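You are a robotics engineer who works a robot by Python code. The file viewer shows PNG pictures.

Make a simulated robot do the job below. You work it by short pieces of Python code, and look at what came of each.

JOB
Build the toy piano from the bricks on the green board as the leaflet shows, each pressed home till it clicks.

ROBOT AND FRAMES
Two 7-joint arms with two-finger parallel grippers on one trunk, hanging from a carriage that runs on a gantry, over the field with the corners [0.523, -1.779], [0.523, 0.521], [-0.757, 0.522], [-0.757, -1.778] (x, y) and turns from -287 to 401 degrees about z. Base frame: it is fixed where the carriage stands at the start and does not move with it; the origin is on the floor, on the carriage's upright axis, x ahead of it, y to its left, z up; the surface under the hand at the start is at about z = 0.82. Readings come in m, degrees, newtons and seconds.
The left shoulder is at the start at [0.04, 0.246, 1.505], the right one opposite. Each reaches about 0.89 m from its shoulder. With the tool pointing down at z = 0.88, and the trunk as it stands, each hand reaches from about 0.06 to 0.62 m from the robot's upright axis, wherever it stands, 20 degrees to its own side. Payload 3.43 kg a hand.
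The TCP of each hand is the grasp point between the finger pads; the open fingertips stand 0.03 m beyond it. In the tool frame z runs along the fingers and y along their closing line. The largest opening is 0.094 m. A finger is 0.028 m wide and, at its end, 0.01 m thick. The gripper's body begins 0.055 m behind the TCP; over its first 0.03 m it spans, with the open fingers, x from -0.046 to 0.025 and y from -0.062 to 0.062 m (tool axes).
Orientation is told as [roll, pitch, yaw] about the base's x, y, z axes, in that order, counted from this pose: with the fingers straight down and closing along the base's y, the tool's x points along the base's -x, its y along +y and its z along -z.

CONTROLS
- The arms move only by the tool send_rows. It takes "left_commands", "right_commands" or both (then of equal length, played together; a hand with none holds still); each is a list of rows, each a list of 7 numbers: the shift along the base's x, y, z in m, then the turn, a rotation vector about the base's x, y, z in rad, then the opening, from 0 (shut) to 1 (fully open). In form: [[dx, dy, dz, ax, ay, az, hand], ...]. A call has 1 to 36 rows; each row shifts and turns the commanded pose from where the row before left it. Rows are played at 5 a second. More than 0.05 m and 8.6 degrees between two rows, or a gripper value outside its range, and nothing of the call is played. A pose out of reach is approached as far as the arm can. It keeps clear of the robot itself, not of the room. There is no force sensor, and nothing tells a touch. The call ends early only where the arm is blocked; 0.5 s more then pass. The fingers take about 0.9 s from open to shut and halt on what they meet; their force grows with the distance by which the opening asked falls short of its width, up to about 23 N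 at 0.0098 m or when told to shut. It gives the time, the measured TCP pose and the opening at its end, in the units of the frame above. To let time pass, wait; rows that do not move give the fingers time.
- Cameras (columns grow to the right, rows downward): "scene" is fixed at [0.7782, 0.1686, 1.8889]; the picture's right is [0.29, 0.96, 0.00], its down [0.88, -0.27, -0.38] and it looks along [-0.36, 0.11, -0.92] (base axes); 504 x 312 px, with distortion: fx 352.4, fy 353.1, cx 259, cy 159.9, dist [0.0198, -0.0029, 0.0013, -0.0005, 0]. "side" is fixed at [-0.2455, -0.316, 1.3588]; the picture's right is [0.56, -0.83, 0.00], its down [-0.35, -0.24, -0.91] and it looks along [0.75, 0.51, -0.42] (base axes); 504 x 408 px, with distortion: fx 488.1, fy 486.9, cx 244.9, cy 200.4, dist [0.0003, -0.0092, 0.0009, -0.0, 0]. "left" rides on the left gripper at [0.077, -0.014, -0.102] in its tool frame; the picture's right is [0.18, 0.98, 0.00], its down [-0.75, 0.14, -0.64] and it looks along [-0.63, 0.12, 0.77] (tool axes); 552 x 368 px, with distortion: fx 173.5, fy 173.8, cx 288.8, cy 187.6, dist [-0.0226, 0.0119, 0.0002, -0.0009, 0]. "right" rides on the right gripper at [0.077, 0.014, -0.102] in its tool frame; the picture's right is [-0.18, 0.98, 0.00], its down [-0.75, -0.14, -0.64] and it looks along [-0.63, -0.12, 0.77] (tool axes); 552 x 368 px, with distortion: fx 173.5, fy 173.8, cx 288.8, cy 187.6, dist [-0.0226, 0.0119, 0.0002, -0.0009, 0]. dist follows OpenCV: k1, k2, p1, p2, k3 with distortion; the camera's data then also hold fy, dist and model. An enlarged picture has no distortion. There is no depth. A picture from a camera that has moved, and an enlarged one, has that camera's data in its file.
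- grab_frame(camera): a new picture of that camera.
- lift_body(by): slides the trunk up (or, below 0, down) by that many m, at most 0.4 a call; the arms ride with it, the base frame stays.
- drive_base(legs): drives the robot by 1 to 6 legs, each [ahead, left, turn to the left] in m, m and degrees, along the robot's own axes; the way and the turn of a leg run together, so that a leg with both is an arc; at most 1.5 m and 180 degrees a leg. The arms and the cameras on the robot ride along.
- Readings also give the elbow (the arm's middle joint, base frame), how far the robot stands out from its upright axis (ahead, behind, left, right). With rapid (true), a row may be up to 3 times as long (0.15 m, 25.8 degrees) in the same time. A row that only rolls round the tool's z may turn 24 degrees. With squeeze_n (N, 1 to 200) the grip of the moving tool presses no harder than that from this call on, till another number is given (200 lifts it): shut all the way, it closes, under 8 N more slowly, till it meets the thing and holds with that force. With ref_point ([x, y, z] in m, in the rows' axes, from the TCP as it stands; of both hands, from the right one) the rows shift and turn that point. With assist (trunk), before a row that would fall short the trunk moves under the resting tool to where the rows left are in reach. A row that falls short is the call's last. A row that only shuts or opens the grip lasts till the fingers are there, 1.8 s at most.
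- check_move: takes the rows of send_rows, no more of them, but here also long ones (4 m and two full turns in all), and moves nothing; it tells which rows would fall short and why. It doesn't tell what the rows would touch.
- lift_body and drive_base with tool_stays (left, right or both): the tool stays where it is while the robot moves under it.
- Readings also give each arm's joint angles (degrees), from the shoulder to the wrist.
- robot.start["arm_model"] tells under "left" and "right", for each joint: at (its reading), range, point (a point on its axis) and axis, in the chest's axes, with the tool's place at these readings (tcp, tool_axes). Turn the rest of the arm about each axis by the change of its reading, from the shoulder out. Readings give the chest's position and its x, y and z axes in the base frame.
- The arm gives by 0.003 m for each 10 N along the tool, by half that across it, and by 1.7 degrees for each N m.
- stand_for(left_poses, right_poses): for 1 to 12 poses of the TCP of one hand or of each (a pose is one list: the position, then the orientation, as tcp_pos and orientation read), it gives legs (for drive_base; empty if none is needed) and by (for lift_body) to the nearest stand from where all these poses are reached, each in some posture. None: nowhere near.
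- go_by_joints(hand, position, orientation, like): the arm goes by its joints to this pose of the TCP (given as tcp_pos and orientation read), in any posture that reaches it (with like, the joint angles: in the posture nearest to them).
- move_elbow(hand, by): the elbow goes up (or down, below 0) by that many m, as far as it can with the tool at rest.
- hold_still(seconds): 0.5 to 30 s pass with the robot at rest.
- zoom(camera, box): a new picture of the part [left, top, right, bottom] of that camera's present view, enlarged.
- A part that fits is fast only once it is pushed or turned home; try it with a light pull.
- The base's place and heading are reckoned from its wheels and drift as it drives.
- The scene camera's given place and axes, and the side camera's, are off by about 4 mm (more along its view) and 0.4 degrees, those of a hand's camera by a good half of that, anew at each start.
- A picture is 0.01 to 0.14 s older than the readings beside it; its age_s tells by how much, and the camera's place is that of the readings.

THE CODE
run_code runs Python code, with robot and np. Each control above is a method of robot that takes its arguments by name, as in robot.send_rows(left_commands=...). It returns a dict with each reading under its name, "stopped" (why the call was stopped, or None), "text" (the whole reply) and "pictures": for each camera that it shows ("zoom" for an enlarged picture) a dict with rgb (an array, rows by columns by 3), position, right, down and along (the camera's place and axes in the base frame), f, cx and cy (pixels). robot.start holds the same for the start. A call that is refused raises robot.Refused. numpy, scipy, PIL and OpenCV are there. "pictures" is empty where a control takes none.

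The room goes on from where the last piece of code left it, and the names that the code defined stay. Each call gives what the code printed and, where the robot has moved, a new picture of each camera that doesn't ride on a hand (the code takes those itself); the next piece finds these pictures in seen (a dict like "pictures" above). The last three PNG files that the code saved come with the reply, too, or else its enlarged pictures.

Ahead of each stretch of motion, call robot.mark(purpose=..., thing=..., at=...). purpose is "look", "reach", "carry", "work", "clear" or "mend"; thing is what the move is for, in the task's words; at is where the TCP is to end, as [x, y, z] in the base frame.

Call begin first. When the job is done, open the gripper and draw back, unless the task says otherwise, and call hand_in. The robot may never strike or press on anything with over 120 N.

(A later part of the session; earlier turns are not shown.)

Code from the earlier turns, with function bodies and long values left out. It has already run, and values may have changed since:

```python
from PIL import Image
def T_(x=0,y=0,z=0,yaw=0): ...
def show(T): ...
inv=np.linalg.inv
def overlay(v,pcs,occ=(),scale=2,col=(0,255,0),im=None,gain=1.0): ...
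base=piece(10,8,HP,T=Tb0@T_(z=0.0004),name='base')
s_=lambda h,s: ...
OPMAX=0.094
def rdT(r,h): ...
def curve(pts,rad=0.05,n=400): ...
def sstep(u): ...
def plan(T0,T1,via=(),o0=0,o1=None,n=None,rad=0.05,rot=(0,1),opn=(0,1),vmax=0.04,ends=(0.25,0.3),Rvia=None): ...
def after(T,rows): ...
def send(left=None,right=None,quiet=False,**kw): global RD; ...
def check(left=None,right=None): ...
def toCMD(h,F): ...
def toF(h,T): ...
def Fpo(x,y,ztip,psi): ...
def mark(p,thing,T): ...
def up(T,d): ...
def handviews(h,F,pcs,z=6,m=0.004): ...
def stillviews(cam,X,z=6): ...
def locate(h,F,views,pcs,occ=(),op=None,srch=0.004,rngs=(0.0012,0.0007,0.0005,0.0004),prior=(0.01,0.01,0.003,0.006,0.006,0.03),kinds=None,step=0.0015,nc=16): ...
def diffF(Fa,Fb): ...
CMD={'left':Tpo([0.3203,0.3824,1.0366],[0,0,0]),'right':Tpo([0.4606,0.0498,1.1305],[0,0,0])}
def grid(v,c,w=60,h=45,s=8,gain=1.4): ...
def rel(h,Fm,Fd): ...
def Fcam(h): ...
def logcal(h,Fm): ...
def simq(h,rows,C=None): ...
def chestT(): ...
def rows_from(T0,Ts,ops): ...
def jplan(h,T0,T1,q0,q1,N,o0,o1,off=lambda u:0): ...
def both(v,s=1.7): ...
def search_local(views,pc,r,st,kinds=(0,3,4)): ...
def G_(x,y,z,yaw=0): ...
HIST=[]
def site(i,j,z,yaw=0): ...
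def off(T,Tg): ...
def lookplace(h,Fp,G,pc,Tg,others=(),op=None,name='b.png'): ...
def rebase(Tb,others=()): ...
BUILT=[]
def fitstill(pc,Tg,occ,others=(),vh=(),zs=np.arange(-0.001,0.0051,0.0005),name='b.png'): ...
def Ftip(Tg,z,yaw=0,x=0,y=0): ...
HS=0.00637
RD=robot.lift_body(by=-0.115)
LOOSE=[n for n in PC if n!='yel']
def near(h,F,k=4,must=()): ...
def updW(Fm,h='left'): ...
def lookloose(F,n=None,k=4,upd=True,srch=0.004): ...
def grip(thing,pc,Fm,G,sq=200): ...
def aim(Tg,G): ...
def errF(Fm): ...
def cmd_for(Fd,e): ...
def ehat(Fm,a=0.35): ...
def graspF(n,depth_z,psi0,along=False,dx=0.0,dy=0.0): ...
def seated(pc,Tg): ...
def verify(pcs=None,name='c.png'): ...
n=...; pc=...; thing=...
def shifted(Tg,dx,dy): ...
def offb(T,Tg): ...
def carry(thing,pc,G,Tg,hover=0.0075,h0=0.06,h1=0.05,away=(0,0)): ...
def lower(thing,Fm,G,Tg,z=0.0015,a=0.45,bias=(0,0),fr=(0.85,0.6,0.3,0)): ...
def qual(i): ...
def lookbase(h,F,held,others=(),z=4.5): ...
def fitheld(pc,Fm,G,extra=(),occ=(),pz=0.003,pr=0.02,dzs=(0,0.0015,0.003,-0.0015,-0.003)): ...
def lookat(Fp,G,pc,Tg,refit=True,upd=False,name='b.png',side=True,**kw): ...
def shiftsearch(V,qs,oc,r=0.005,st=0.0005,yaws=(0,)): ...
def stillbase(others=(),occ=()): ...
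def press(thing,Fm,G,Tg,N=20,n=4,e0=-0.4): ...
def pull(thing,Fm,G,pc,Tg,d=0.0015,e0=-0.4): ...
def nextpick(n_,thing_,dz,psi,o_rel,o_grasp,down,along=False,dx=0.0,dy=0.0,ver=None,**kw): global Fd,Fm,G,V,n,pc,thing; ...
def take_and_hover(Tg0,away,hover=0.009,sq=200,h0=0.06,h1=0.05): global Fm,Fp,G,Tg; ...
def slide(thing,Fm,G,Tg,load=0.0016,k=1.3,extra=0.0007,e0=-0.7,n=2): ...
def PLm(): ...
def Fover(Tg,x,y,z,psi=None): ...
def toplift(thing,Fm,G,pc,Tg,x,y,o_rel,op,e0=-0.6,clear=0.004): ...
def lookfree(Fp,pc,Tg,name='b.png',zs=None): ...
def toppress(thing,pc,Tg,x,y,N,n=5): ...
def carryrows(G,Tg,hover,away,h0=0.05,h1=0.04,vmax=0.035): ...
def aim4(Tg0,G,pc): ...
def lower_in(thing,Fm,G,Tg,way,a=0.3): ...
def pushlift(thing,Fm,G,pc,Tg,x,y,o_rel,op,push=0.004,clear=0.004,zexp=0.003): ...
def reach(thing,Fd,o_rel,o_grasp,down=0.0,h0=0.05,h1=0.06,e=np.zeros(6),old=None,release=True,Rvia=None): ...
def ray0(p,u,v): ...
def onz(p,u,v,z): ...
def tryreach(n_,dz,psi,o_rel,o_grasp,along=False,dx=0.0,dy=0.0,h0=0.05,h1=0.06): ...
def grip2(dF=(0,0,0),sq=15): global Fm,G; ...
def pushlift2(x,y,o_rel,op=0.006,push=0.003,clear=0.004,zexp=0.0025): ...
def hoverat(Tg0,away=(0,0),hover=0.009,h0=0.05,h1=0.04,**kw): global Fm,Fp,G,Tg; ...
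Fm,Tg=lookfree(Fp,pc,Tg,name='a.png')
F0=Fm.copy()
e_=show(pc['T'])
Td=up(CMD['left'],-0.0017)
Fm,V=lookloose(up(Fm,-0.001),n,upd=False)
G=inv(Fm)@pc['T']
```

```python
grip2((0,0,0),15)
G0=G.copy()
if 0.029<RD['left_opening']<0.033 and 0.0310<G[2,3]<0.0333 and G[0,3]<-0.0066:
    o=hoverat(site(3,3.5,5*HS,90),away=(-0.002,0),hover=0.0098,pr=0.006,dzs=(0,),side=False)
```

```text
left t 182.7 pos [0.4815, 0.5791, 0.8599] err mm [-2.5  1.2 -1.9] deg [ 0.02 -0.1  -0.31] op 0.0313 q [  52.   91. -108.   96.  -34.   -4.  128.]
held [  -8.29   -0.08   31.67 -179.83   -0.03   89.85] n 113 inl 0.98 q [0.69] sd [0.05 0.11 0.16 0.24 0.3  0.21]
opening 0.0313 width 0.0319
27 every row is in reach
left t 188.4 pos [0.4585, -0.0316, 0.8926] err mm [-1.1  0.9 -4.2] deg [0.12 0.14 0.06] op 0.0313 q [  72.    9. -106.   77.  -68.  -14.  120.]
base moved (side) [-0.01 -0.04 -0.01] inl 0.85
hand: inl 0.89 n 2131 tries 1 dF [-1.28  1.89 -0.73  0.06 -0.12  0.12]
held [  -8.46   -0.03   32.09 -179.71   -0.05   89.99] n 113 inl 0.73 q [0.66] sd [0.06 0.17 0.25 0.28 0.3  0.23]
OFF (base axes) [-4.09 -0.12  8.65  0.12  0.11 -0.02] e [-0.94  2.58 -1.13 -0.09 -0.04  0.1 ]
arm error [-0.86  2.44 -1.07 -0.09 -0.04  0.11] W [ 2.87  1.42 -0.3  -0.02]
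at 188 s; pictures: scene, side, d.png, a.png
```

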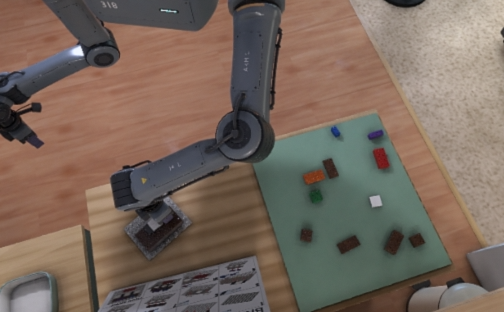

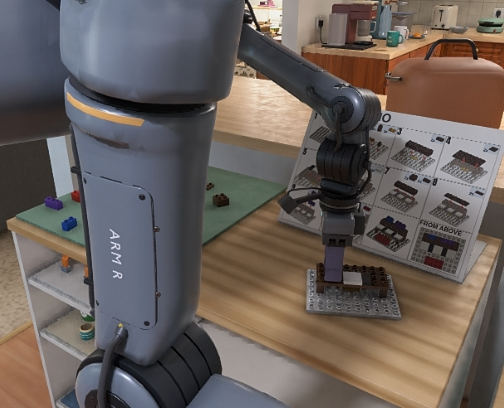

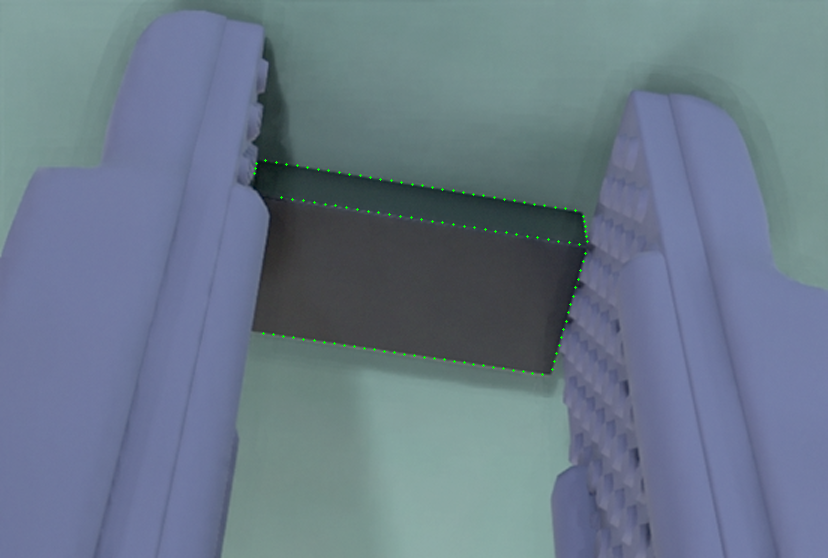

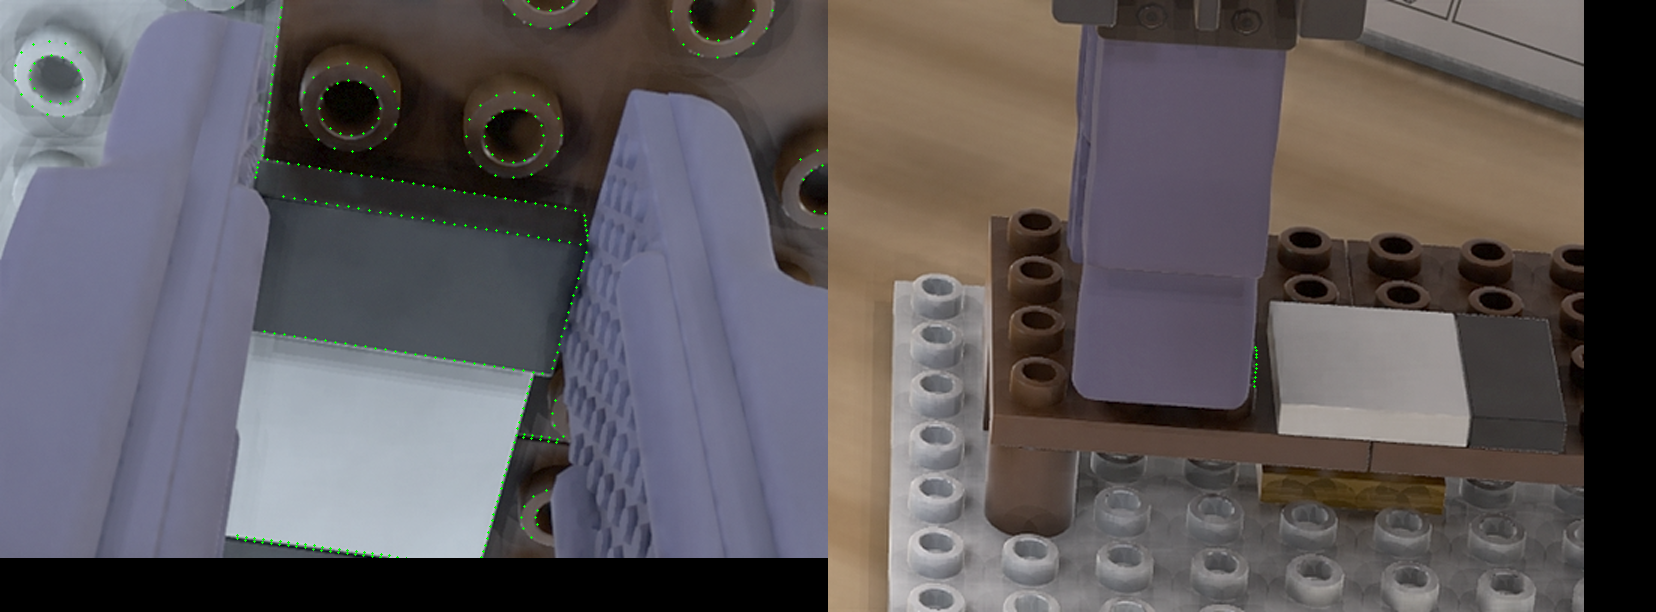

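```python
G=G_(-0.00835,-0.00005,0.0318,90)
Fp=lower_in(thing,Fm,G,Tg,[(-2.2,0,6.9),(-1.3,0,5.3),(-0.4,0,4.6),(0.2,0,3.9),(0.2,0,2.4)],a=0.3)
Fm,G,Tg=lookat(Fp,G,pc,Tg,name='a.png',pr=0.01,dzs=(0,),side=False)
```

```text
ehat [-0.04  1.31 -0.72 -0.1  -0.02  0.08]
left t 189.6 pos [0.4576, -0.0345, 0.8879] err mm [-3.4  0.8 -2. ] deg [-0.01 -0.19 -0.  ] op 0.0313 q [  71.    8. -106.   76.  -67.  -14.  119.]
base moved (side) [ 0.   -0.01  0.  ] inl 0.86
hand: inl 0.88 n 1938 tries 1 dF [-0.67  0.41  1.21 -0.06 -0.23 -0.03]
held [  -8.42   -0.03   32.03 -179.51   -0.13   90.  ] n 114 inl 0.82 q [0.69] sd [0.07 0.18 0.26 0.32 0.43 0.29]
OFF (base axes) [-0.31 -0.29  3.41  0.05  0.34 -0.04] e [-0.71  1.72  0.49 -0.16 -0.24  0.04]
at 190 s; pictures: scene, side, a.png
```

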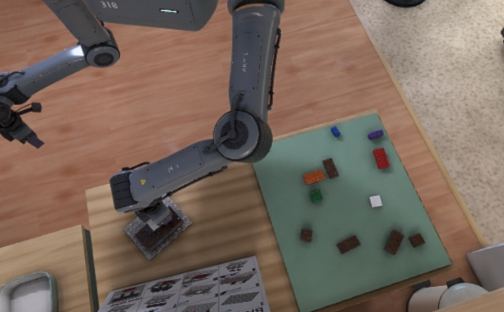

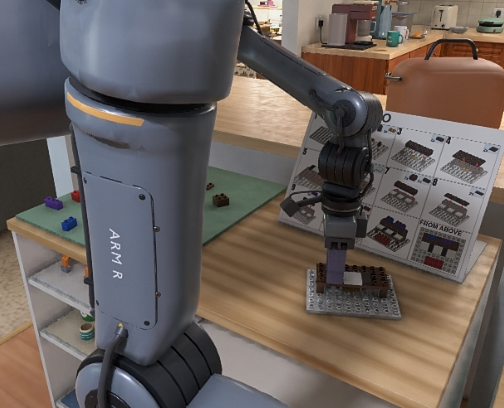

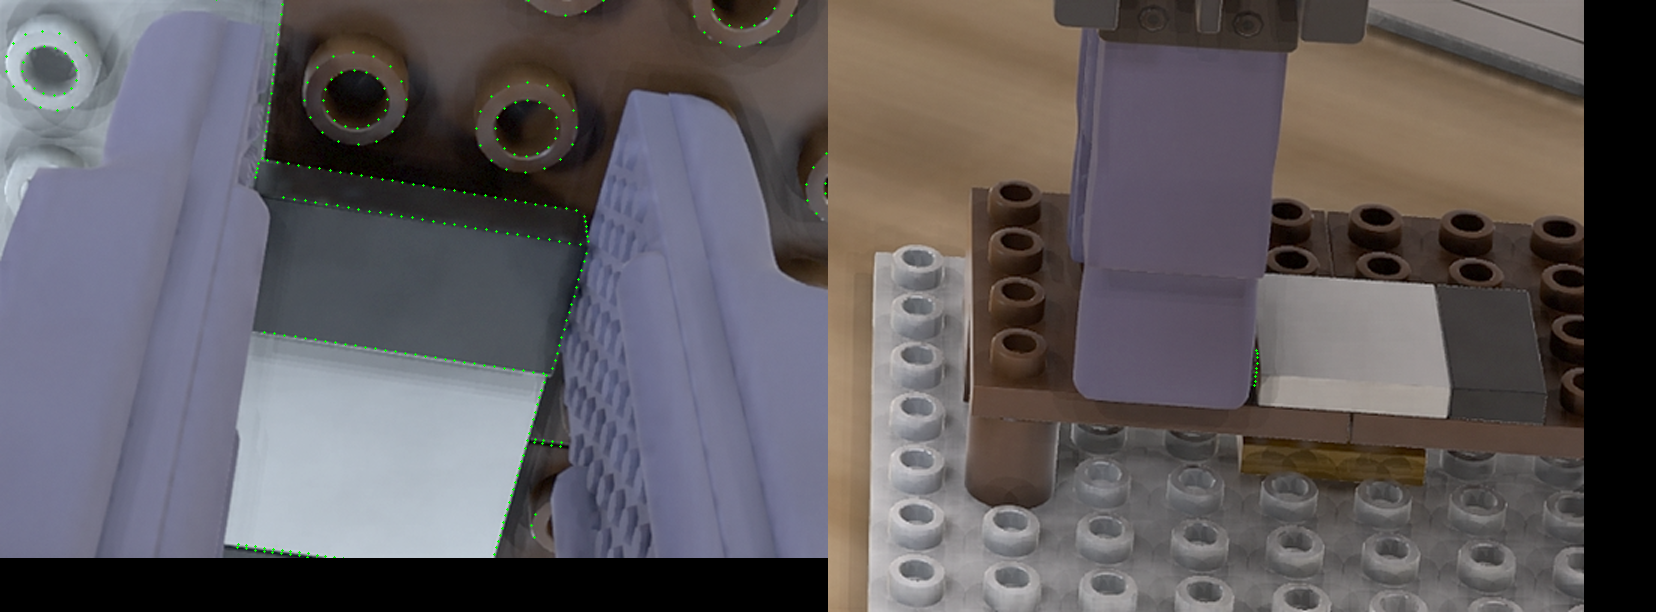

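```python
Fp=pushlift2(-0.0045,0.0003,0.038,push=0.0025,zexp=0.0026)
Fm,Tg=lookfree(Fp,pc,Tg,name='a.png')
```

```text
left t 192.7 pos [0.4611, -0.0375, 0.8944] err mm [-1.4  0.4 -3.8] deg [-0.08 -0.05 -0.08] op 0.0065 q [  72.    8. -106.   76.  -68.  -13.  119.]
base moved (side) [ 0.41 -2.06  0.67] inl 0.86
hand: inl 0.9 n 2382 tries 1 dF [-0.41  1.46 -0.29 -0.13 -0.16 -0.16]
SEAT [-0.1   0.21  3.36  0.68 -2.11  0.13] q [0.51, 0.47, 0.46, 0.51, 0.48] n 73 tips [-6.26  3.05 12.31] e [-0.1   2.29 -0.86 -0.26 -0.12 -0.15]
at 193 s; pictures: scene, side, a.png
```

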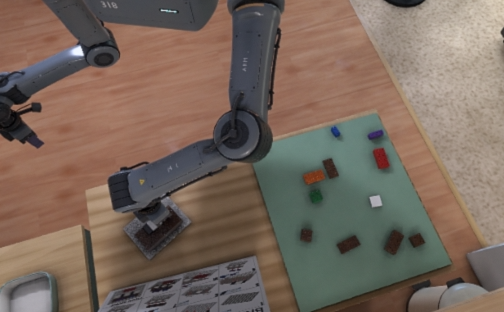

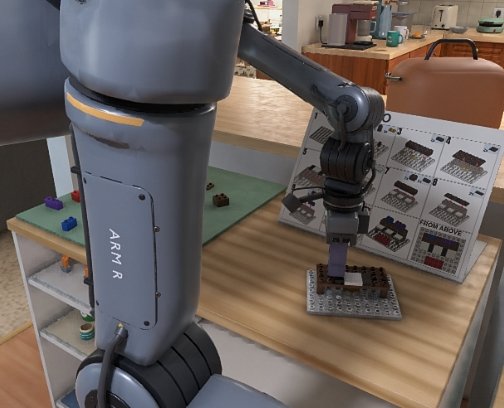

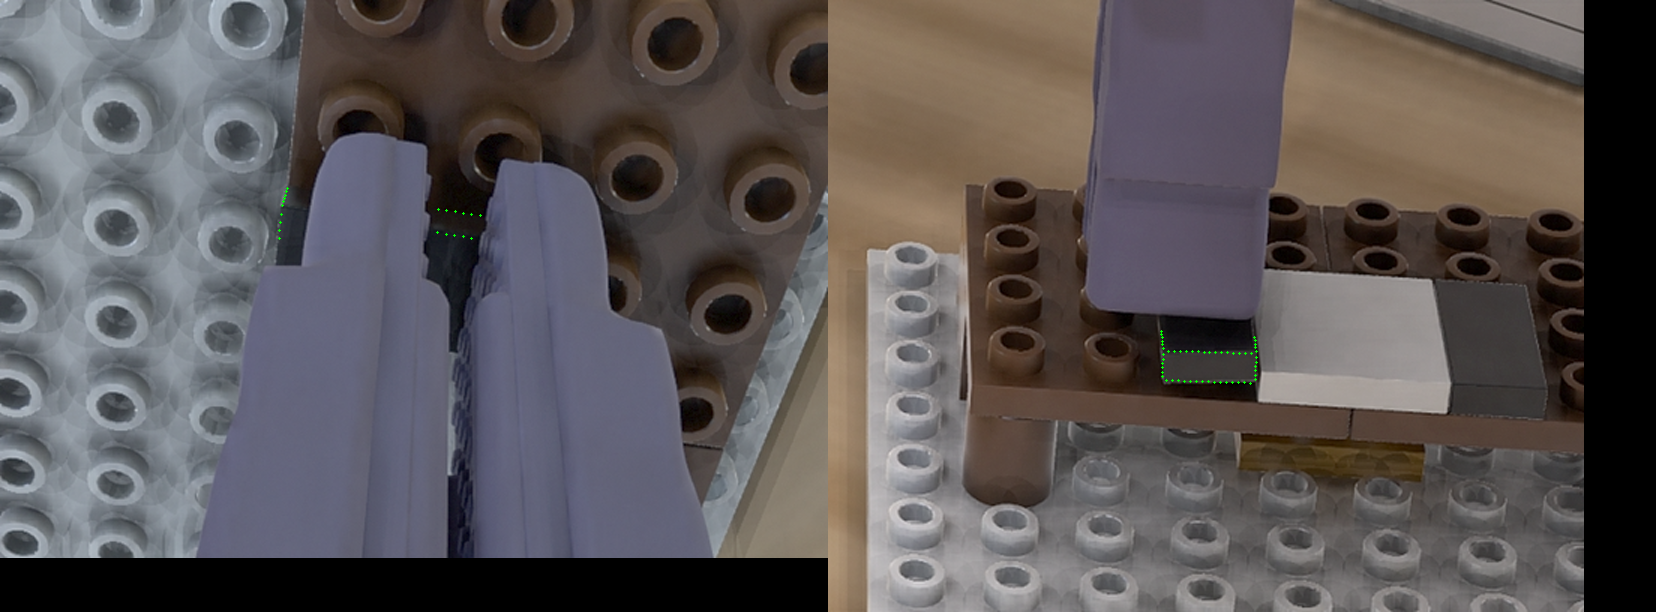

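```python
Fp=toppress(thing,pc,Tg,-0.0035,0.0,20,n=5)
Fm,Tg=lookfree(Fp,pc,Tg,name='a.png')
```

```text
left t 193.7 pos [0.4588, -0.0404, 0.8878] err mm [-2. -0.  2.] deg [-0.21 -0.   -0.46] op 0.0065 q [  71.    7. -106.   74.  -67.  -13.  119.]
base moved (side) [ 0.19 -0.05  0.02] inl 0.86
hand: inl 0.9 n 2187 tries 1 dF [-0.01  0.74 -0.04 -0.25 -0.07 -0.36]
SEAT [-0.   -0.51  0.52  0.29  0.17 -0.12] q [0.49, 0.49, 0.43, 0.12, 0.22] n 36 tips [-4.21  0.35  6.16] e [ 0.3   1.56  5.39 -0.38 -0.02 -0.35]
at 194 s; pictures: scene, side, a.png
```

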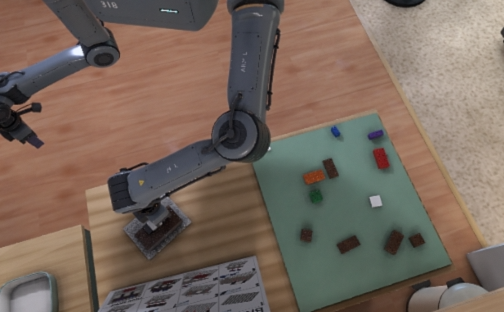

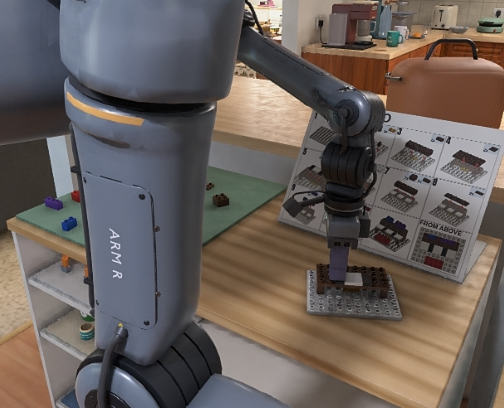

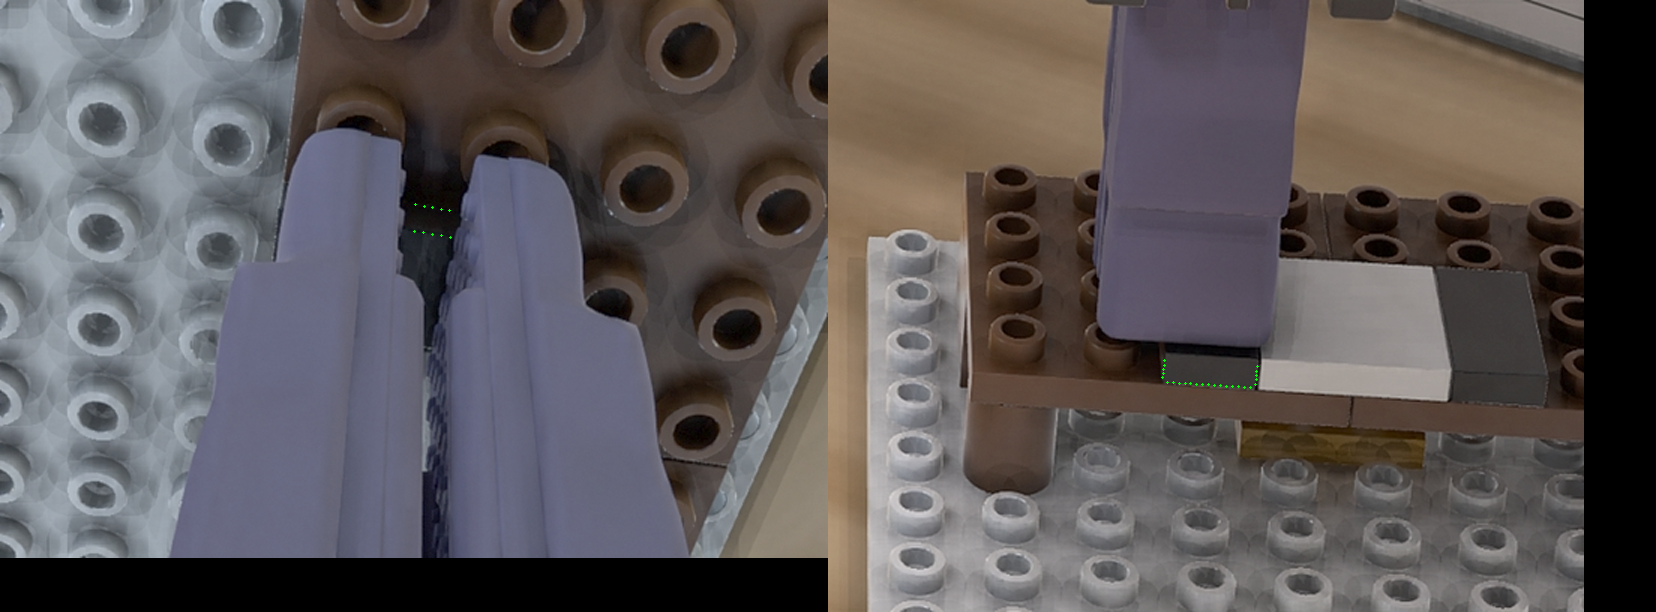

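```python
seated(pc,Tg)
nextpick('w1','white 2x2 tile',0.0024,-77,0.006,0.044,0,dx=0.0008,h0=0.05,h1=0.05,release=False,ver=BUILT[-2:])
print(RD['left_joint angles'],RD['stopped'])
```

```text
17 every row is in reach
left t 197.4 pos [0.3251, 0.3201, 0.8614] err mm [-1.7 -0.3 -3.2] deg [-0.14  0.17 -0.05] op 0.0444 q [  60.   65. -124.  127.  -40.  -43.   82.]
base [470.98 -65.35 823.45   0.     0.   -62.41] [0.02 0.01 0.  ] 0.89
w2 seat [ 0.06 -0.14 -0.03 -0.12 -0.4   0.05] n 588 inl 0.97
blk2 seat [ 0.05 -0.44  0.17 -0.69  0.26  0.14] n 409 inl 0.85
locate n 108 / 108 med 0.15 inl 0.89 dF mm [-0.71  0.85 -0.87] deg [-0.41  0.03 -0.09]
arm error [-0.68  0.8  -0.82 -0.41  0.03 -0.09] W [ 2.92  1.35 -0.25 -0.02]
in F [  -1.57    0.58   31.54 -179.61    0.12   89.91] elbow [0.4292, 0.5553, 1.29]
[60.3, 65.1, -124.0, 126.9, -40.0, -42.8, 82.5] None
at 197 s; pictures: scene, side, c.png, d.png
```

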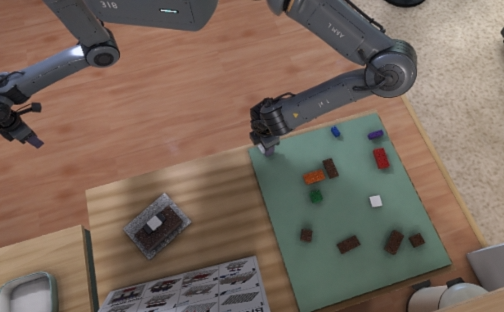

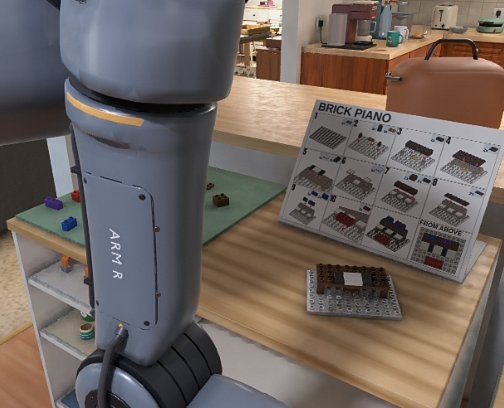

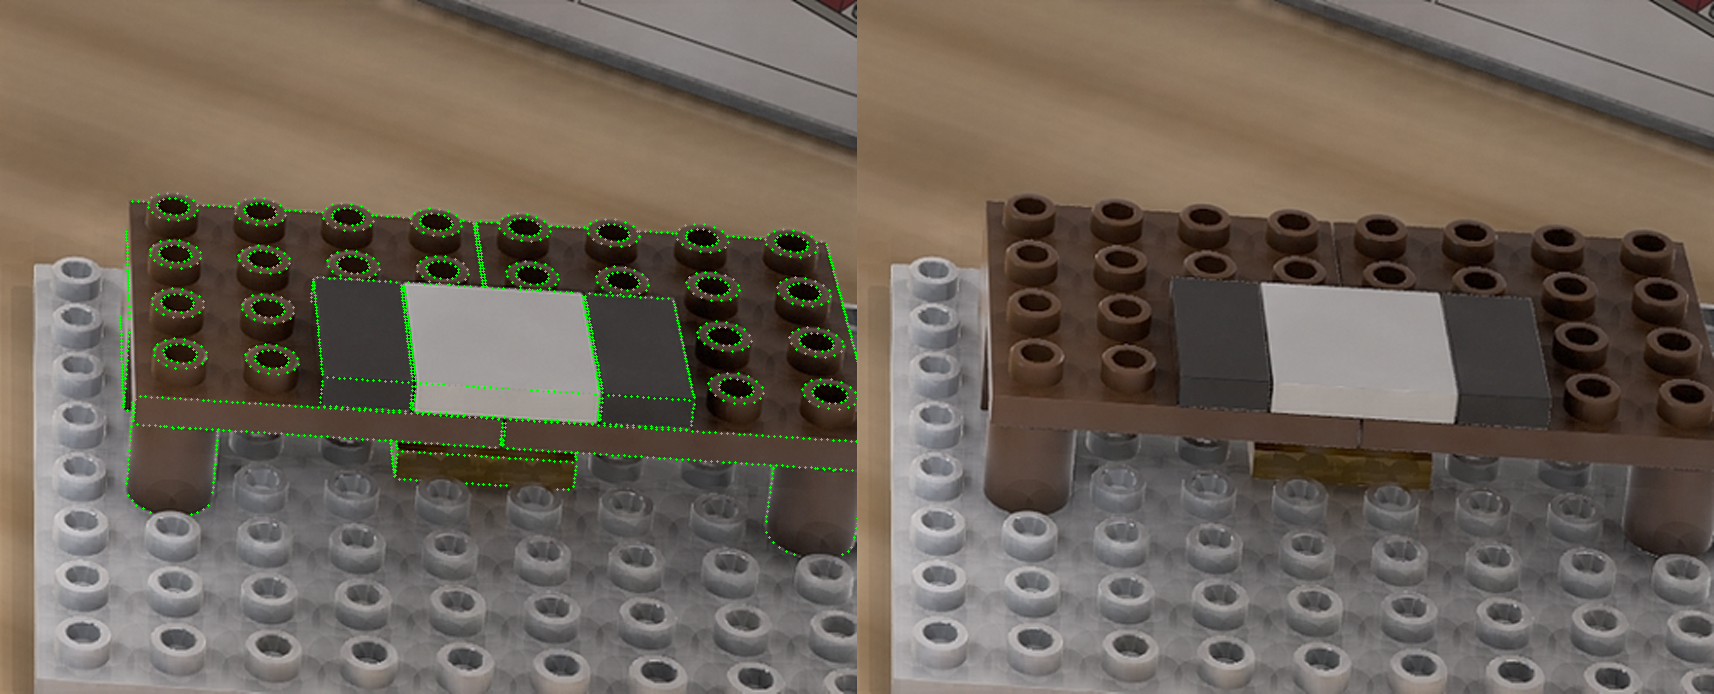

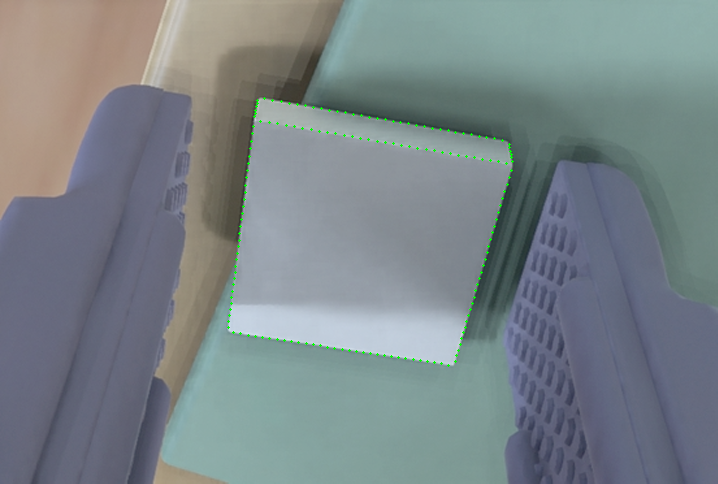

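```python
grip2((0,0,0),15)
G0=G.copy()
if 0.029<RD['left_opening']<0.033 and 0.0310<G[2,3]<0.0333:
    o=hoverat(site(1.5,3.5,5*HS),away=(-0.0015,0),hover=0.0098,pr=0.006,dzs=(0,))
```

```text
left t 198.6 pos [0.3251, 0.3203, 0.8614] err mm [-1.7 -0.1 -3.2] deg [-0.14  0.17 -0.05] op 0.0314 q [  60.   65. -124.  127.  -40.  -43.   82.]
held [  -1.79   -0.19   31.62 -179.58    0.03   90.02] n 145 inl 0.86 q [0.64] sd [0.04 0.09 0.14 0.17 0.24 0.14]
opening 0.0314 width 0.0319
18 every row is in reach
left t 202.7 pos [0.4463, -0.0177, 0.8914] err mm [-3.6  1.6 -5.6] deg [-0.22  0.06 -0.49] op 0.0313 q [  71.   11. -106.   82.  -67.  -16.  122.]
base moved (side) [ 0.02  0.02 -0.  ] inl 0.85
hand: inl 0.89 n 833 tries 1 dF [-2.25  2.01 -1.24 -0.45 -0.02 -0.5 ]
held [  -2.13   -0.01   32.04 -179.74    0.26   89.73] n 178 inl 0.71 q [0.58] sd [0.04 0.06 0.09 0.15 0.23 0.12]
OFF (base axes) [-3.78 -1.03  8.16  0.03 -0.56 -0.2 ] e [-1.89  2.8  -1.77 -0.57  0.02 -0.49]
arm error [-1.72  2.65 -1.68 -0.57  0.02 -0.47] W [ 3.09  1.03 -0.17  0.  ]
at 203 s; pictures: scene, side, d.png, a.png
```

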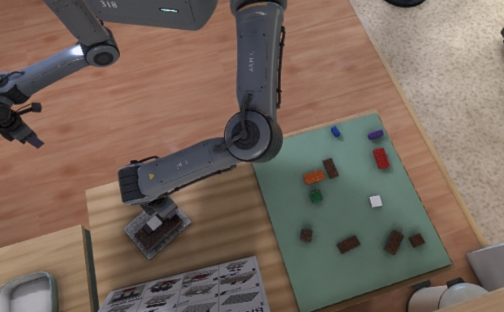

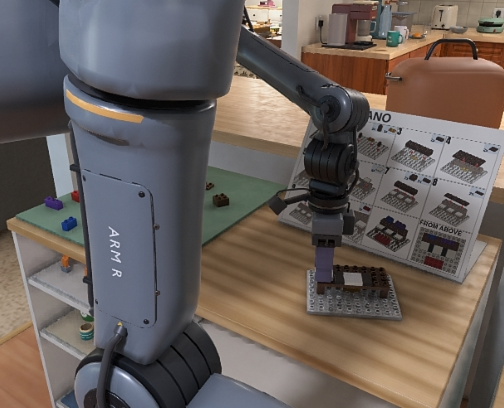

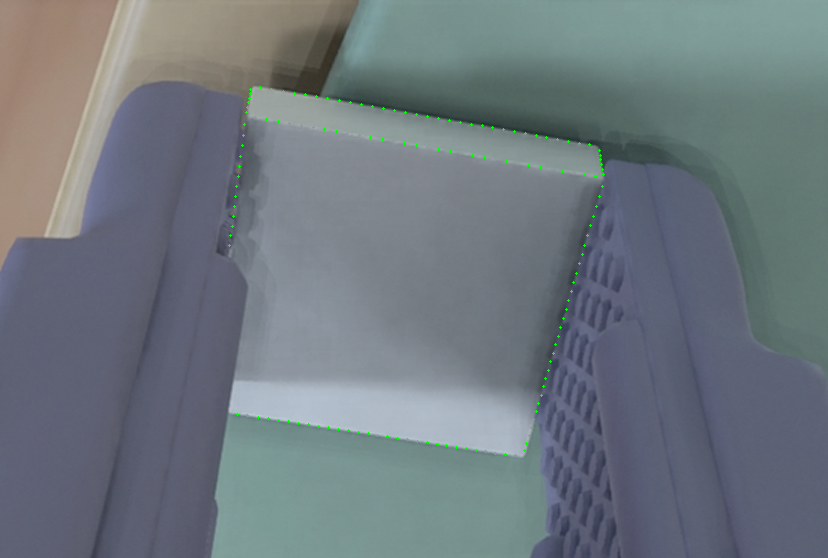

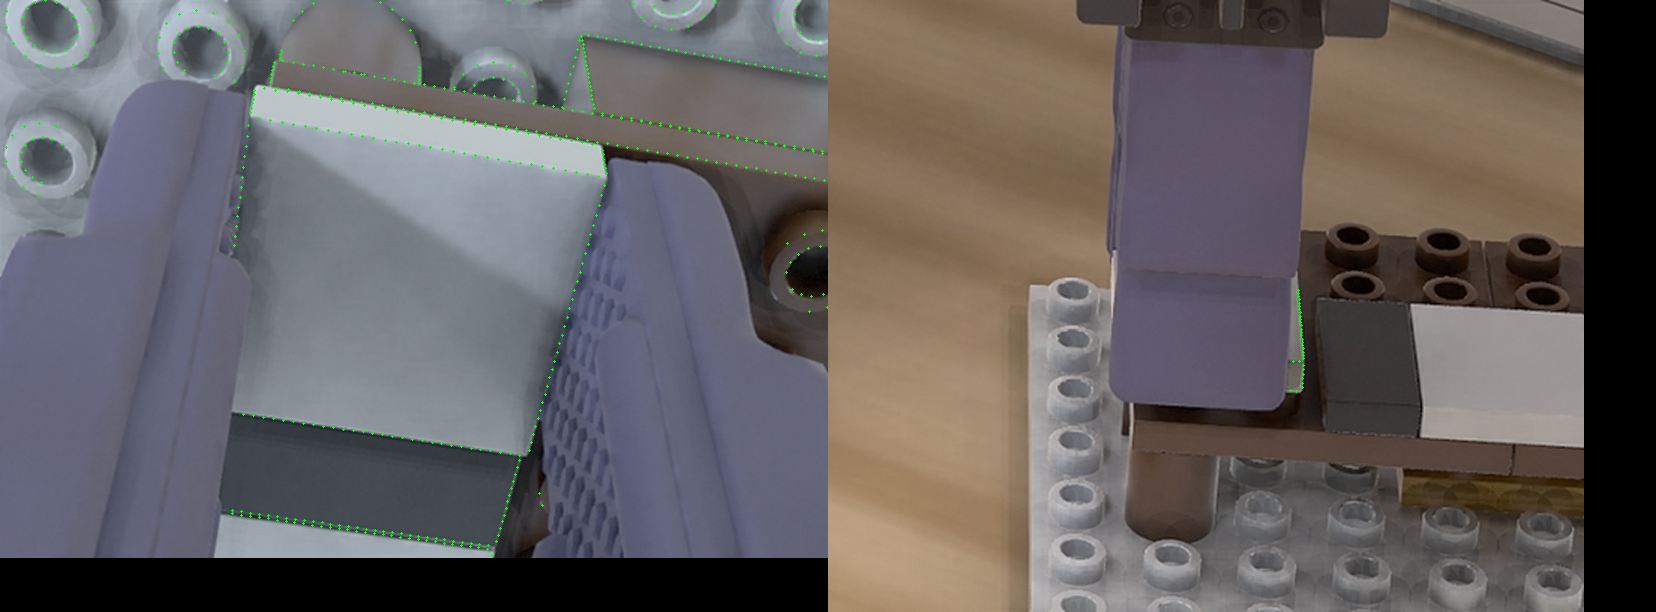

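```python
Fp=lower_in(thing,Fm,G,Tg,[(-2.0,0,6.9),(-1.2,0,5.3),(-0.3,0,4.6),(0.2,0,3.9),(0.2,0,2.3)],a=0.3)
Fm,G,Tg=lookat(Fp,G,pc,Tg,name='a.png',pr=0.01,dzs=(0,))
```

```text
ehat [-0.37  1.45 -0.88 -0.45  0.03 -0.34]
left t 203.9 pos [0.4493, -0.0217, 0.8871] err mm [-2.2 -0.3 -3.2] deg [-0.19  0.1  -0.17] op 0.0313 q [  71.   10. -106.   80.  -67.  -15.  121.]
base moved (side) [-0.18  0.24  0.  ] inl 0.86
hand: inl 0.88 n 849 tries 1 dF [ 0.23  0.31  0.98 -0.01  0.09  0.16]
held [  -2.06   -0.02   31.94 -179.69    0.43   89.73] n 189 inl 0.63 q [0.54] sd [0.04 0.06 0.1  0.15 0.28 0.13]
OFF (base axes) [0.11 0.06 3.39 0.09 0.08 0.15] e [-0.15  1.76  0.11 -0.46  0.12 -0.19]
at 204 s; pictures: scene, side, a.png
```

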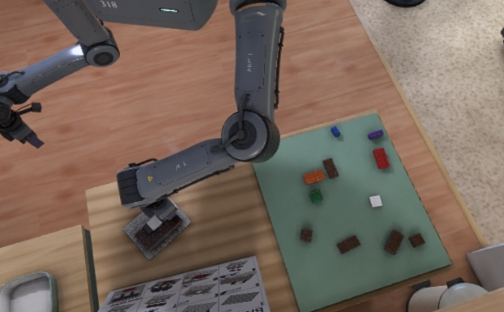

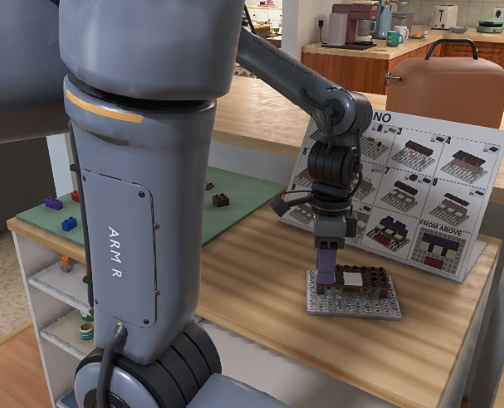

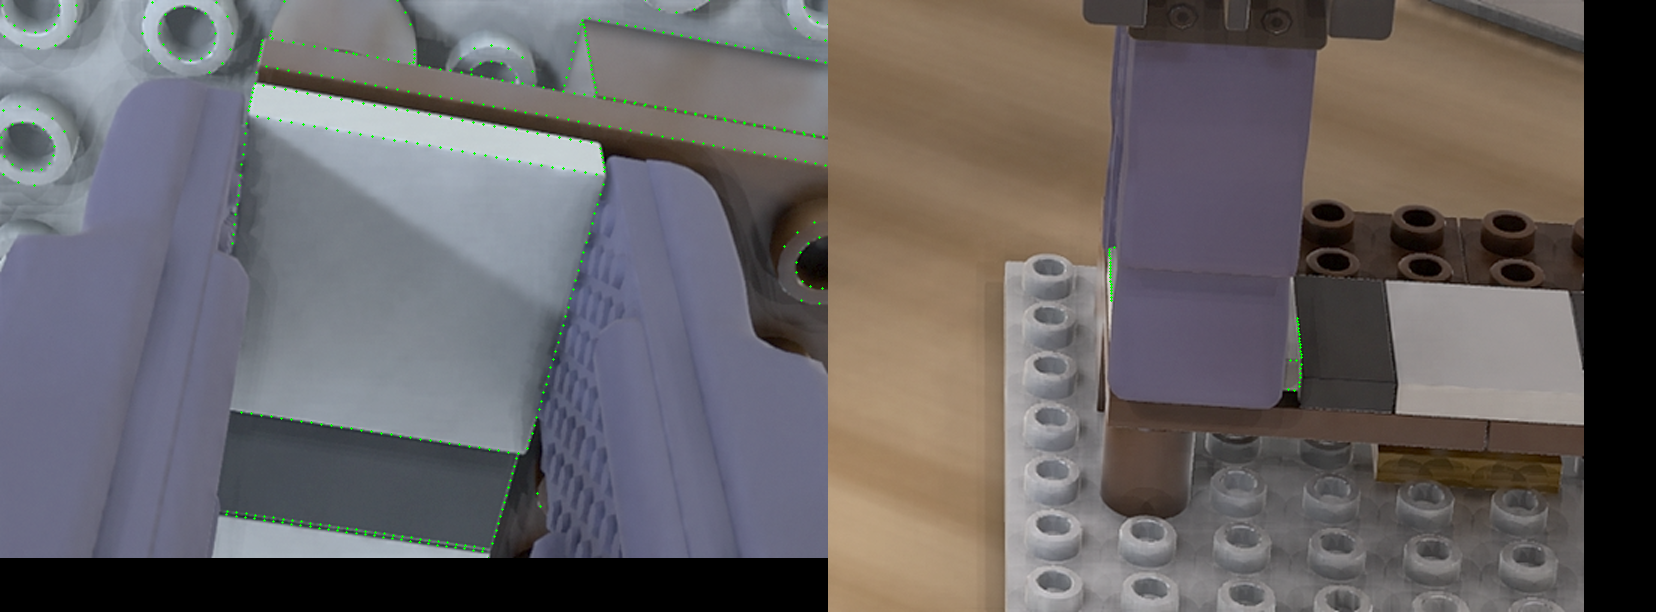

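```python
Fp=toplift(thing,Fm,G,pc,Tg,-0.0005,0.0,0.038,0.006,clear=0.0035)
Fm,Tg=lookfree(Fp,pc,Tg,name='a.png')
```

```text
left t 205.9 pos [0.4509, -0.0212, 0.8946] err mm [-0.7  0.9 -4. ] deg [ 0.09  0.19 -0.25] op 0.0064 q [  71.   10. -106.   80.  -68.  -15.  121.]
base moved (side) [ 0.01  0.02 -0.  ] inl 0.85
hand: inl 0.93 n 1266 tries 1 dF [ 0.55  0.59 -0.64  0.22  0.03 -0.09]
SEAT [-0.02 -0.06  3.17 -0.62  1.11 -0.02] q [0.68, 0.47, 0.65, 0.68, 0.68] n 201 tips [-0.89  0.78 12.25] e [ 0.75  1.52 -1.17  0.05  0.08 -0.14]
at 206 s; pictures: scene, side, a.png
```

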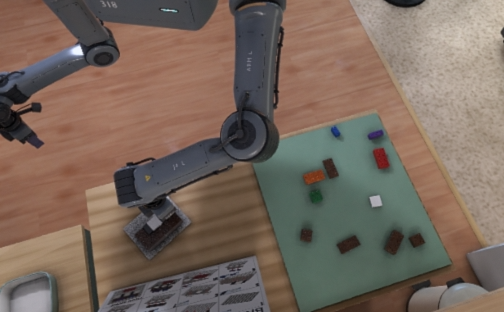

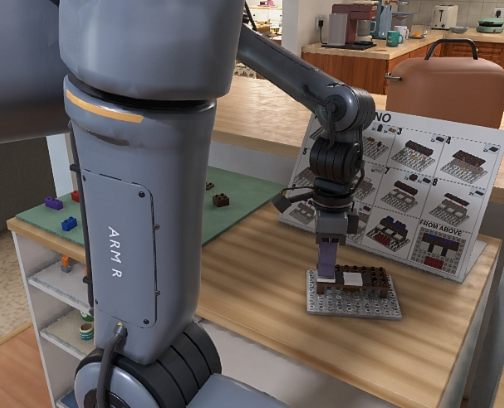

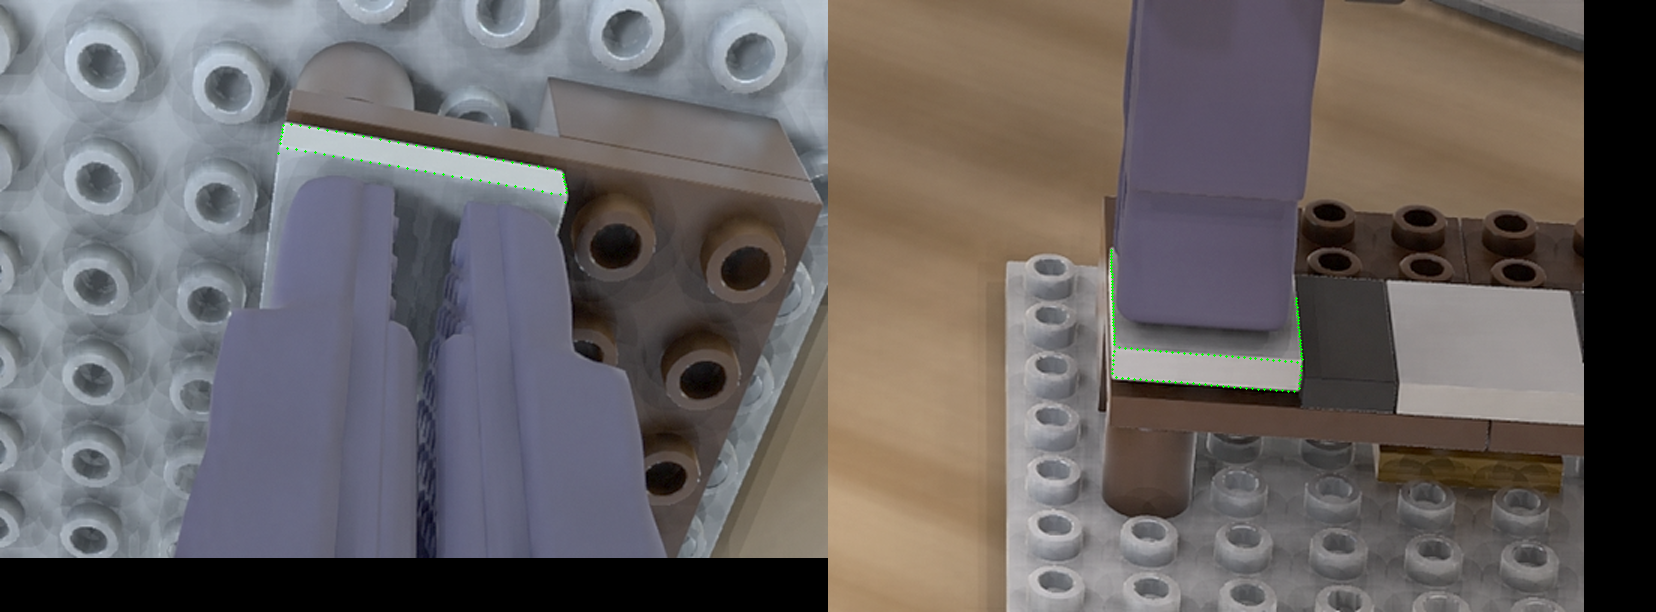

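```python
Fp=toppress(thing,pc,Tg,-0.0005,0.0,24,n=5)
Fm,Tg=lookfree(Fp,pc,Tg,name='a.png')
def tipz(): return ((inv(base['T'])@Fm@T_(0,0,.03))[2,3]-(inv(base['T'])@Tg)[2,3])*1000
if tipz()<6.4 and abs(offb(pc['T'],Tg)[2])<0.35:
    seated(pc,Tg)
    nextpick('w3','white 2x2 tile',0.0022,-8,0.006,0.044,0,dx=-0.0008,h0=0.05,h1=0.055,release=False,ver=BUILT[-2:])
    print(RD['left_joint angles'],RD['stopped'])
```

```text
left t 207.2 pos [0.4517, -0.0218, 0.8886] err mm [0.1 0.3 3.9] deg [ 0.09  0.19 -0.35] op 0.0063 q [  71.   10. -106.   79.  -68.  -15.  120.]
base moved (side) [ 0.25  0.   -0.  ] inl 0.85
hand: inl 0.89 n 1174 tries 1 dF [ 1.06 -0.12 -0.22  0.24  0.2  -0.21]
SEAT [ 0.02  0.06 -0.22  0.56  1.5   0.11] q [0.78, 0.78, 0.78, 0.3, 0.42] n 148 tips [-0.31  0.85  5.98] e [ 1.26  0.81  6.45  0.07  0.25 -0.26]
26 every row is in reach
left t 212.9 pos [0.5975, 0.5939, 0.8609] err mm [-3.1  1.8 -3.6] deg [-0.41 -0.04 -0.53] op 0.0442 q [  62.   78. -110.   71.  -42.    8.  104.]
base [471.63 -65.76 823.45   0.     0.   -62.42] [ 0.57  0.11 -0.01] 0.89
blk2 seat [ 0.04 -0.5   0.22 -0.17  0.17  0.3 ] n 367 inl 0.89
w1 seat [ 0.05 -0.18 -0.01  0.1  -0.4  -0.08] n 501 inl 0.96
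locate n 108 / 108 med 0.08 inl 1.0 dF mm [-1.96  0.83 -0.74] deg [-0.11 -0.03 -0.43]
arm error [-1.79  0.78 -0.7  -0.11 -0.03 -0.44] W [ 3.13  1.1  -0.14 -0.01]
in F [  -1.23   -0.49   31.46 -179.95    0.1    89.56] elbow [0.3948, 0.6043, 1.3344]
[61.8, 77.5, -110.3, 71.0, -42.2, 8.5, 104.3] None
at 213 s; pictures: scene, side, a.png, c.png, d.png
```

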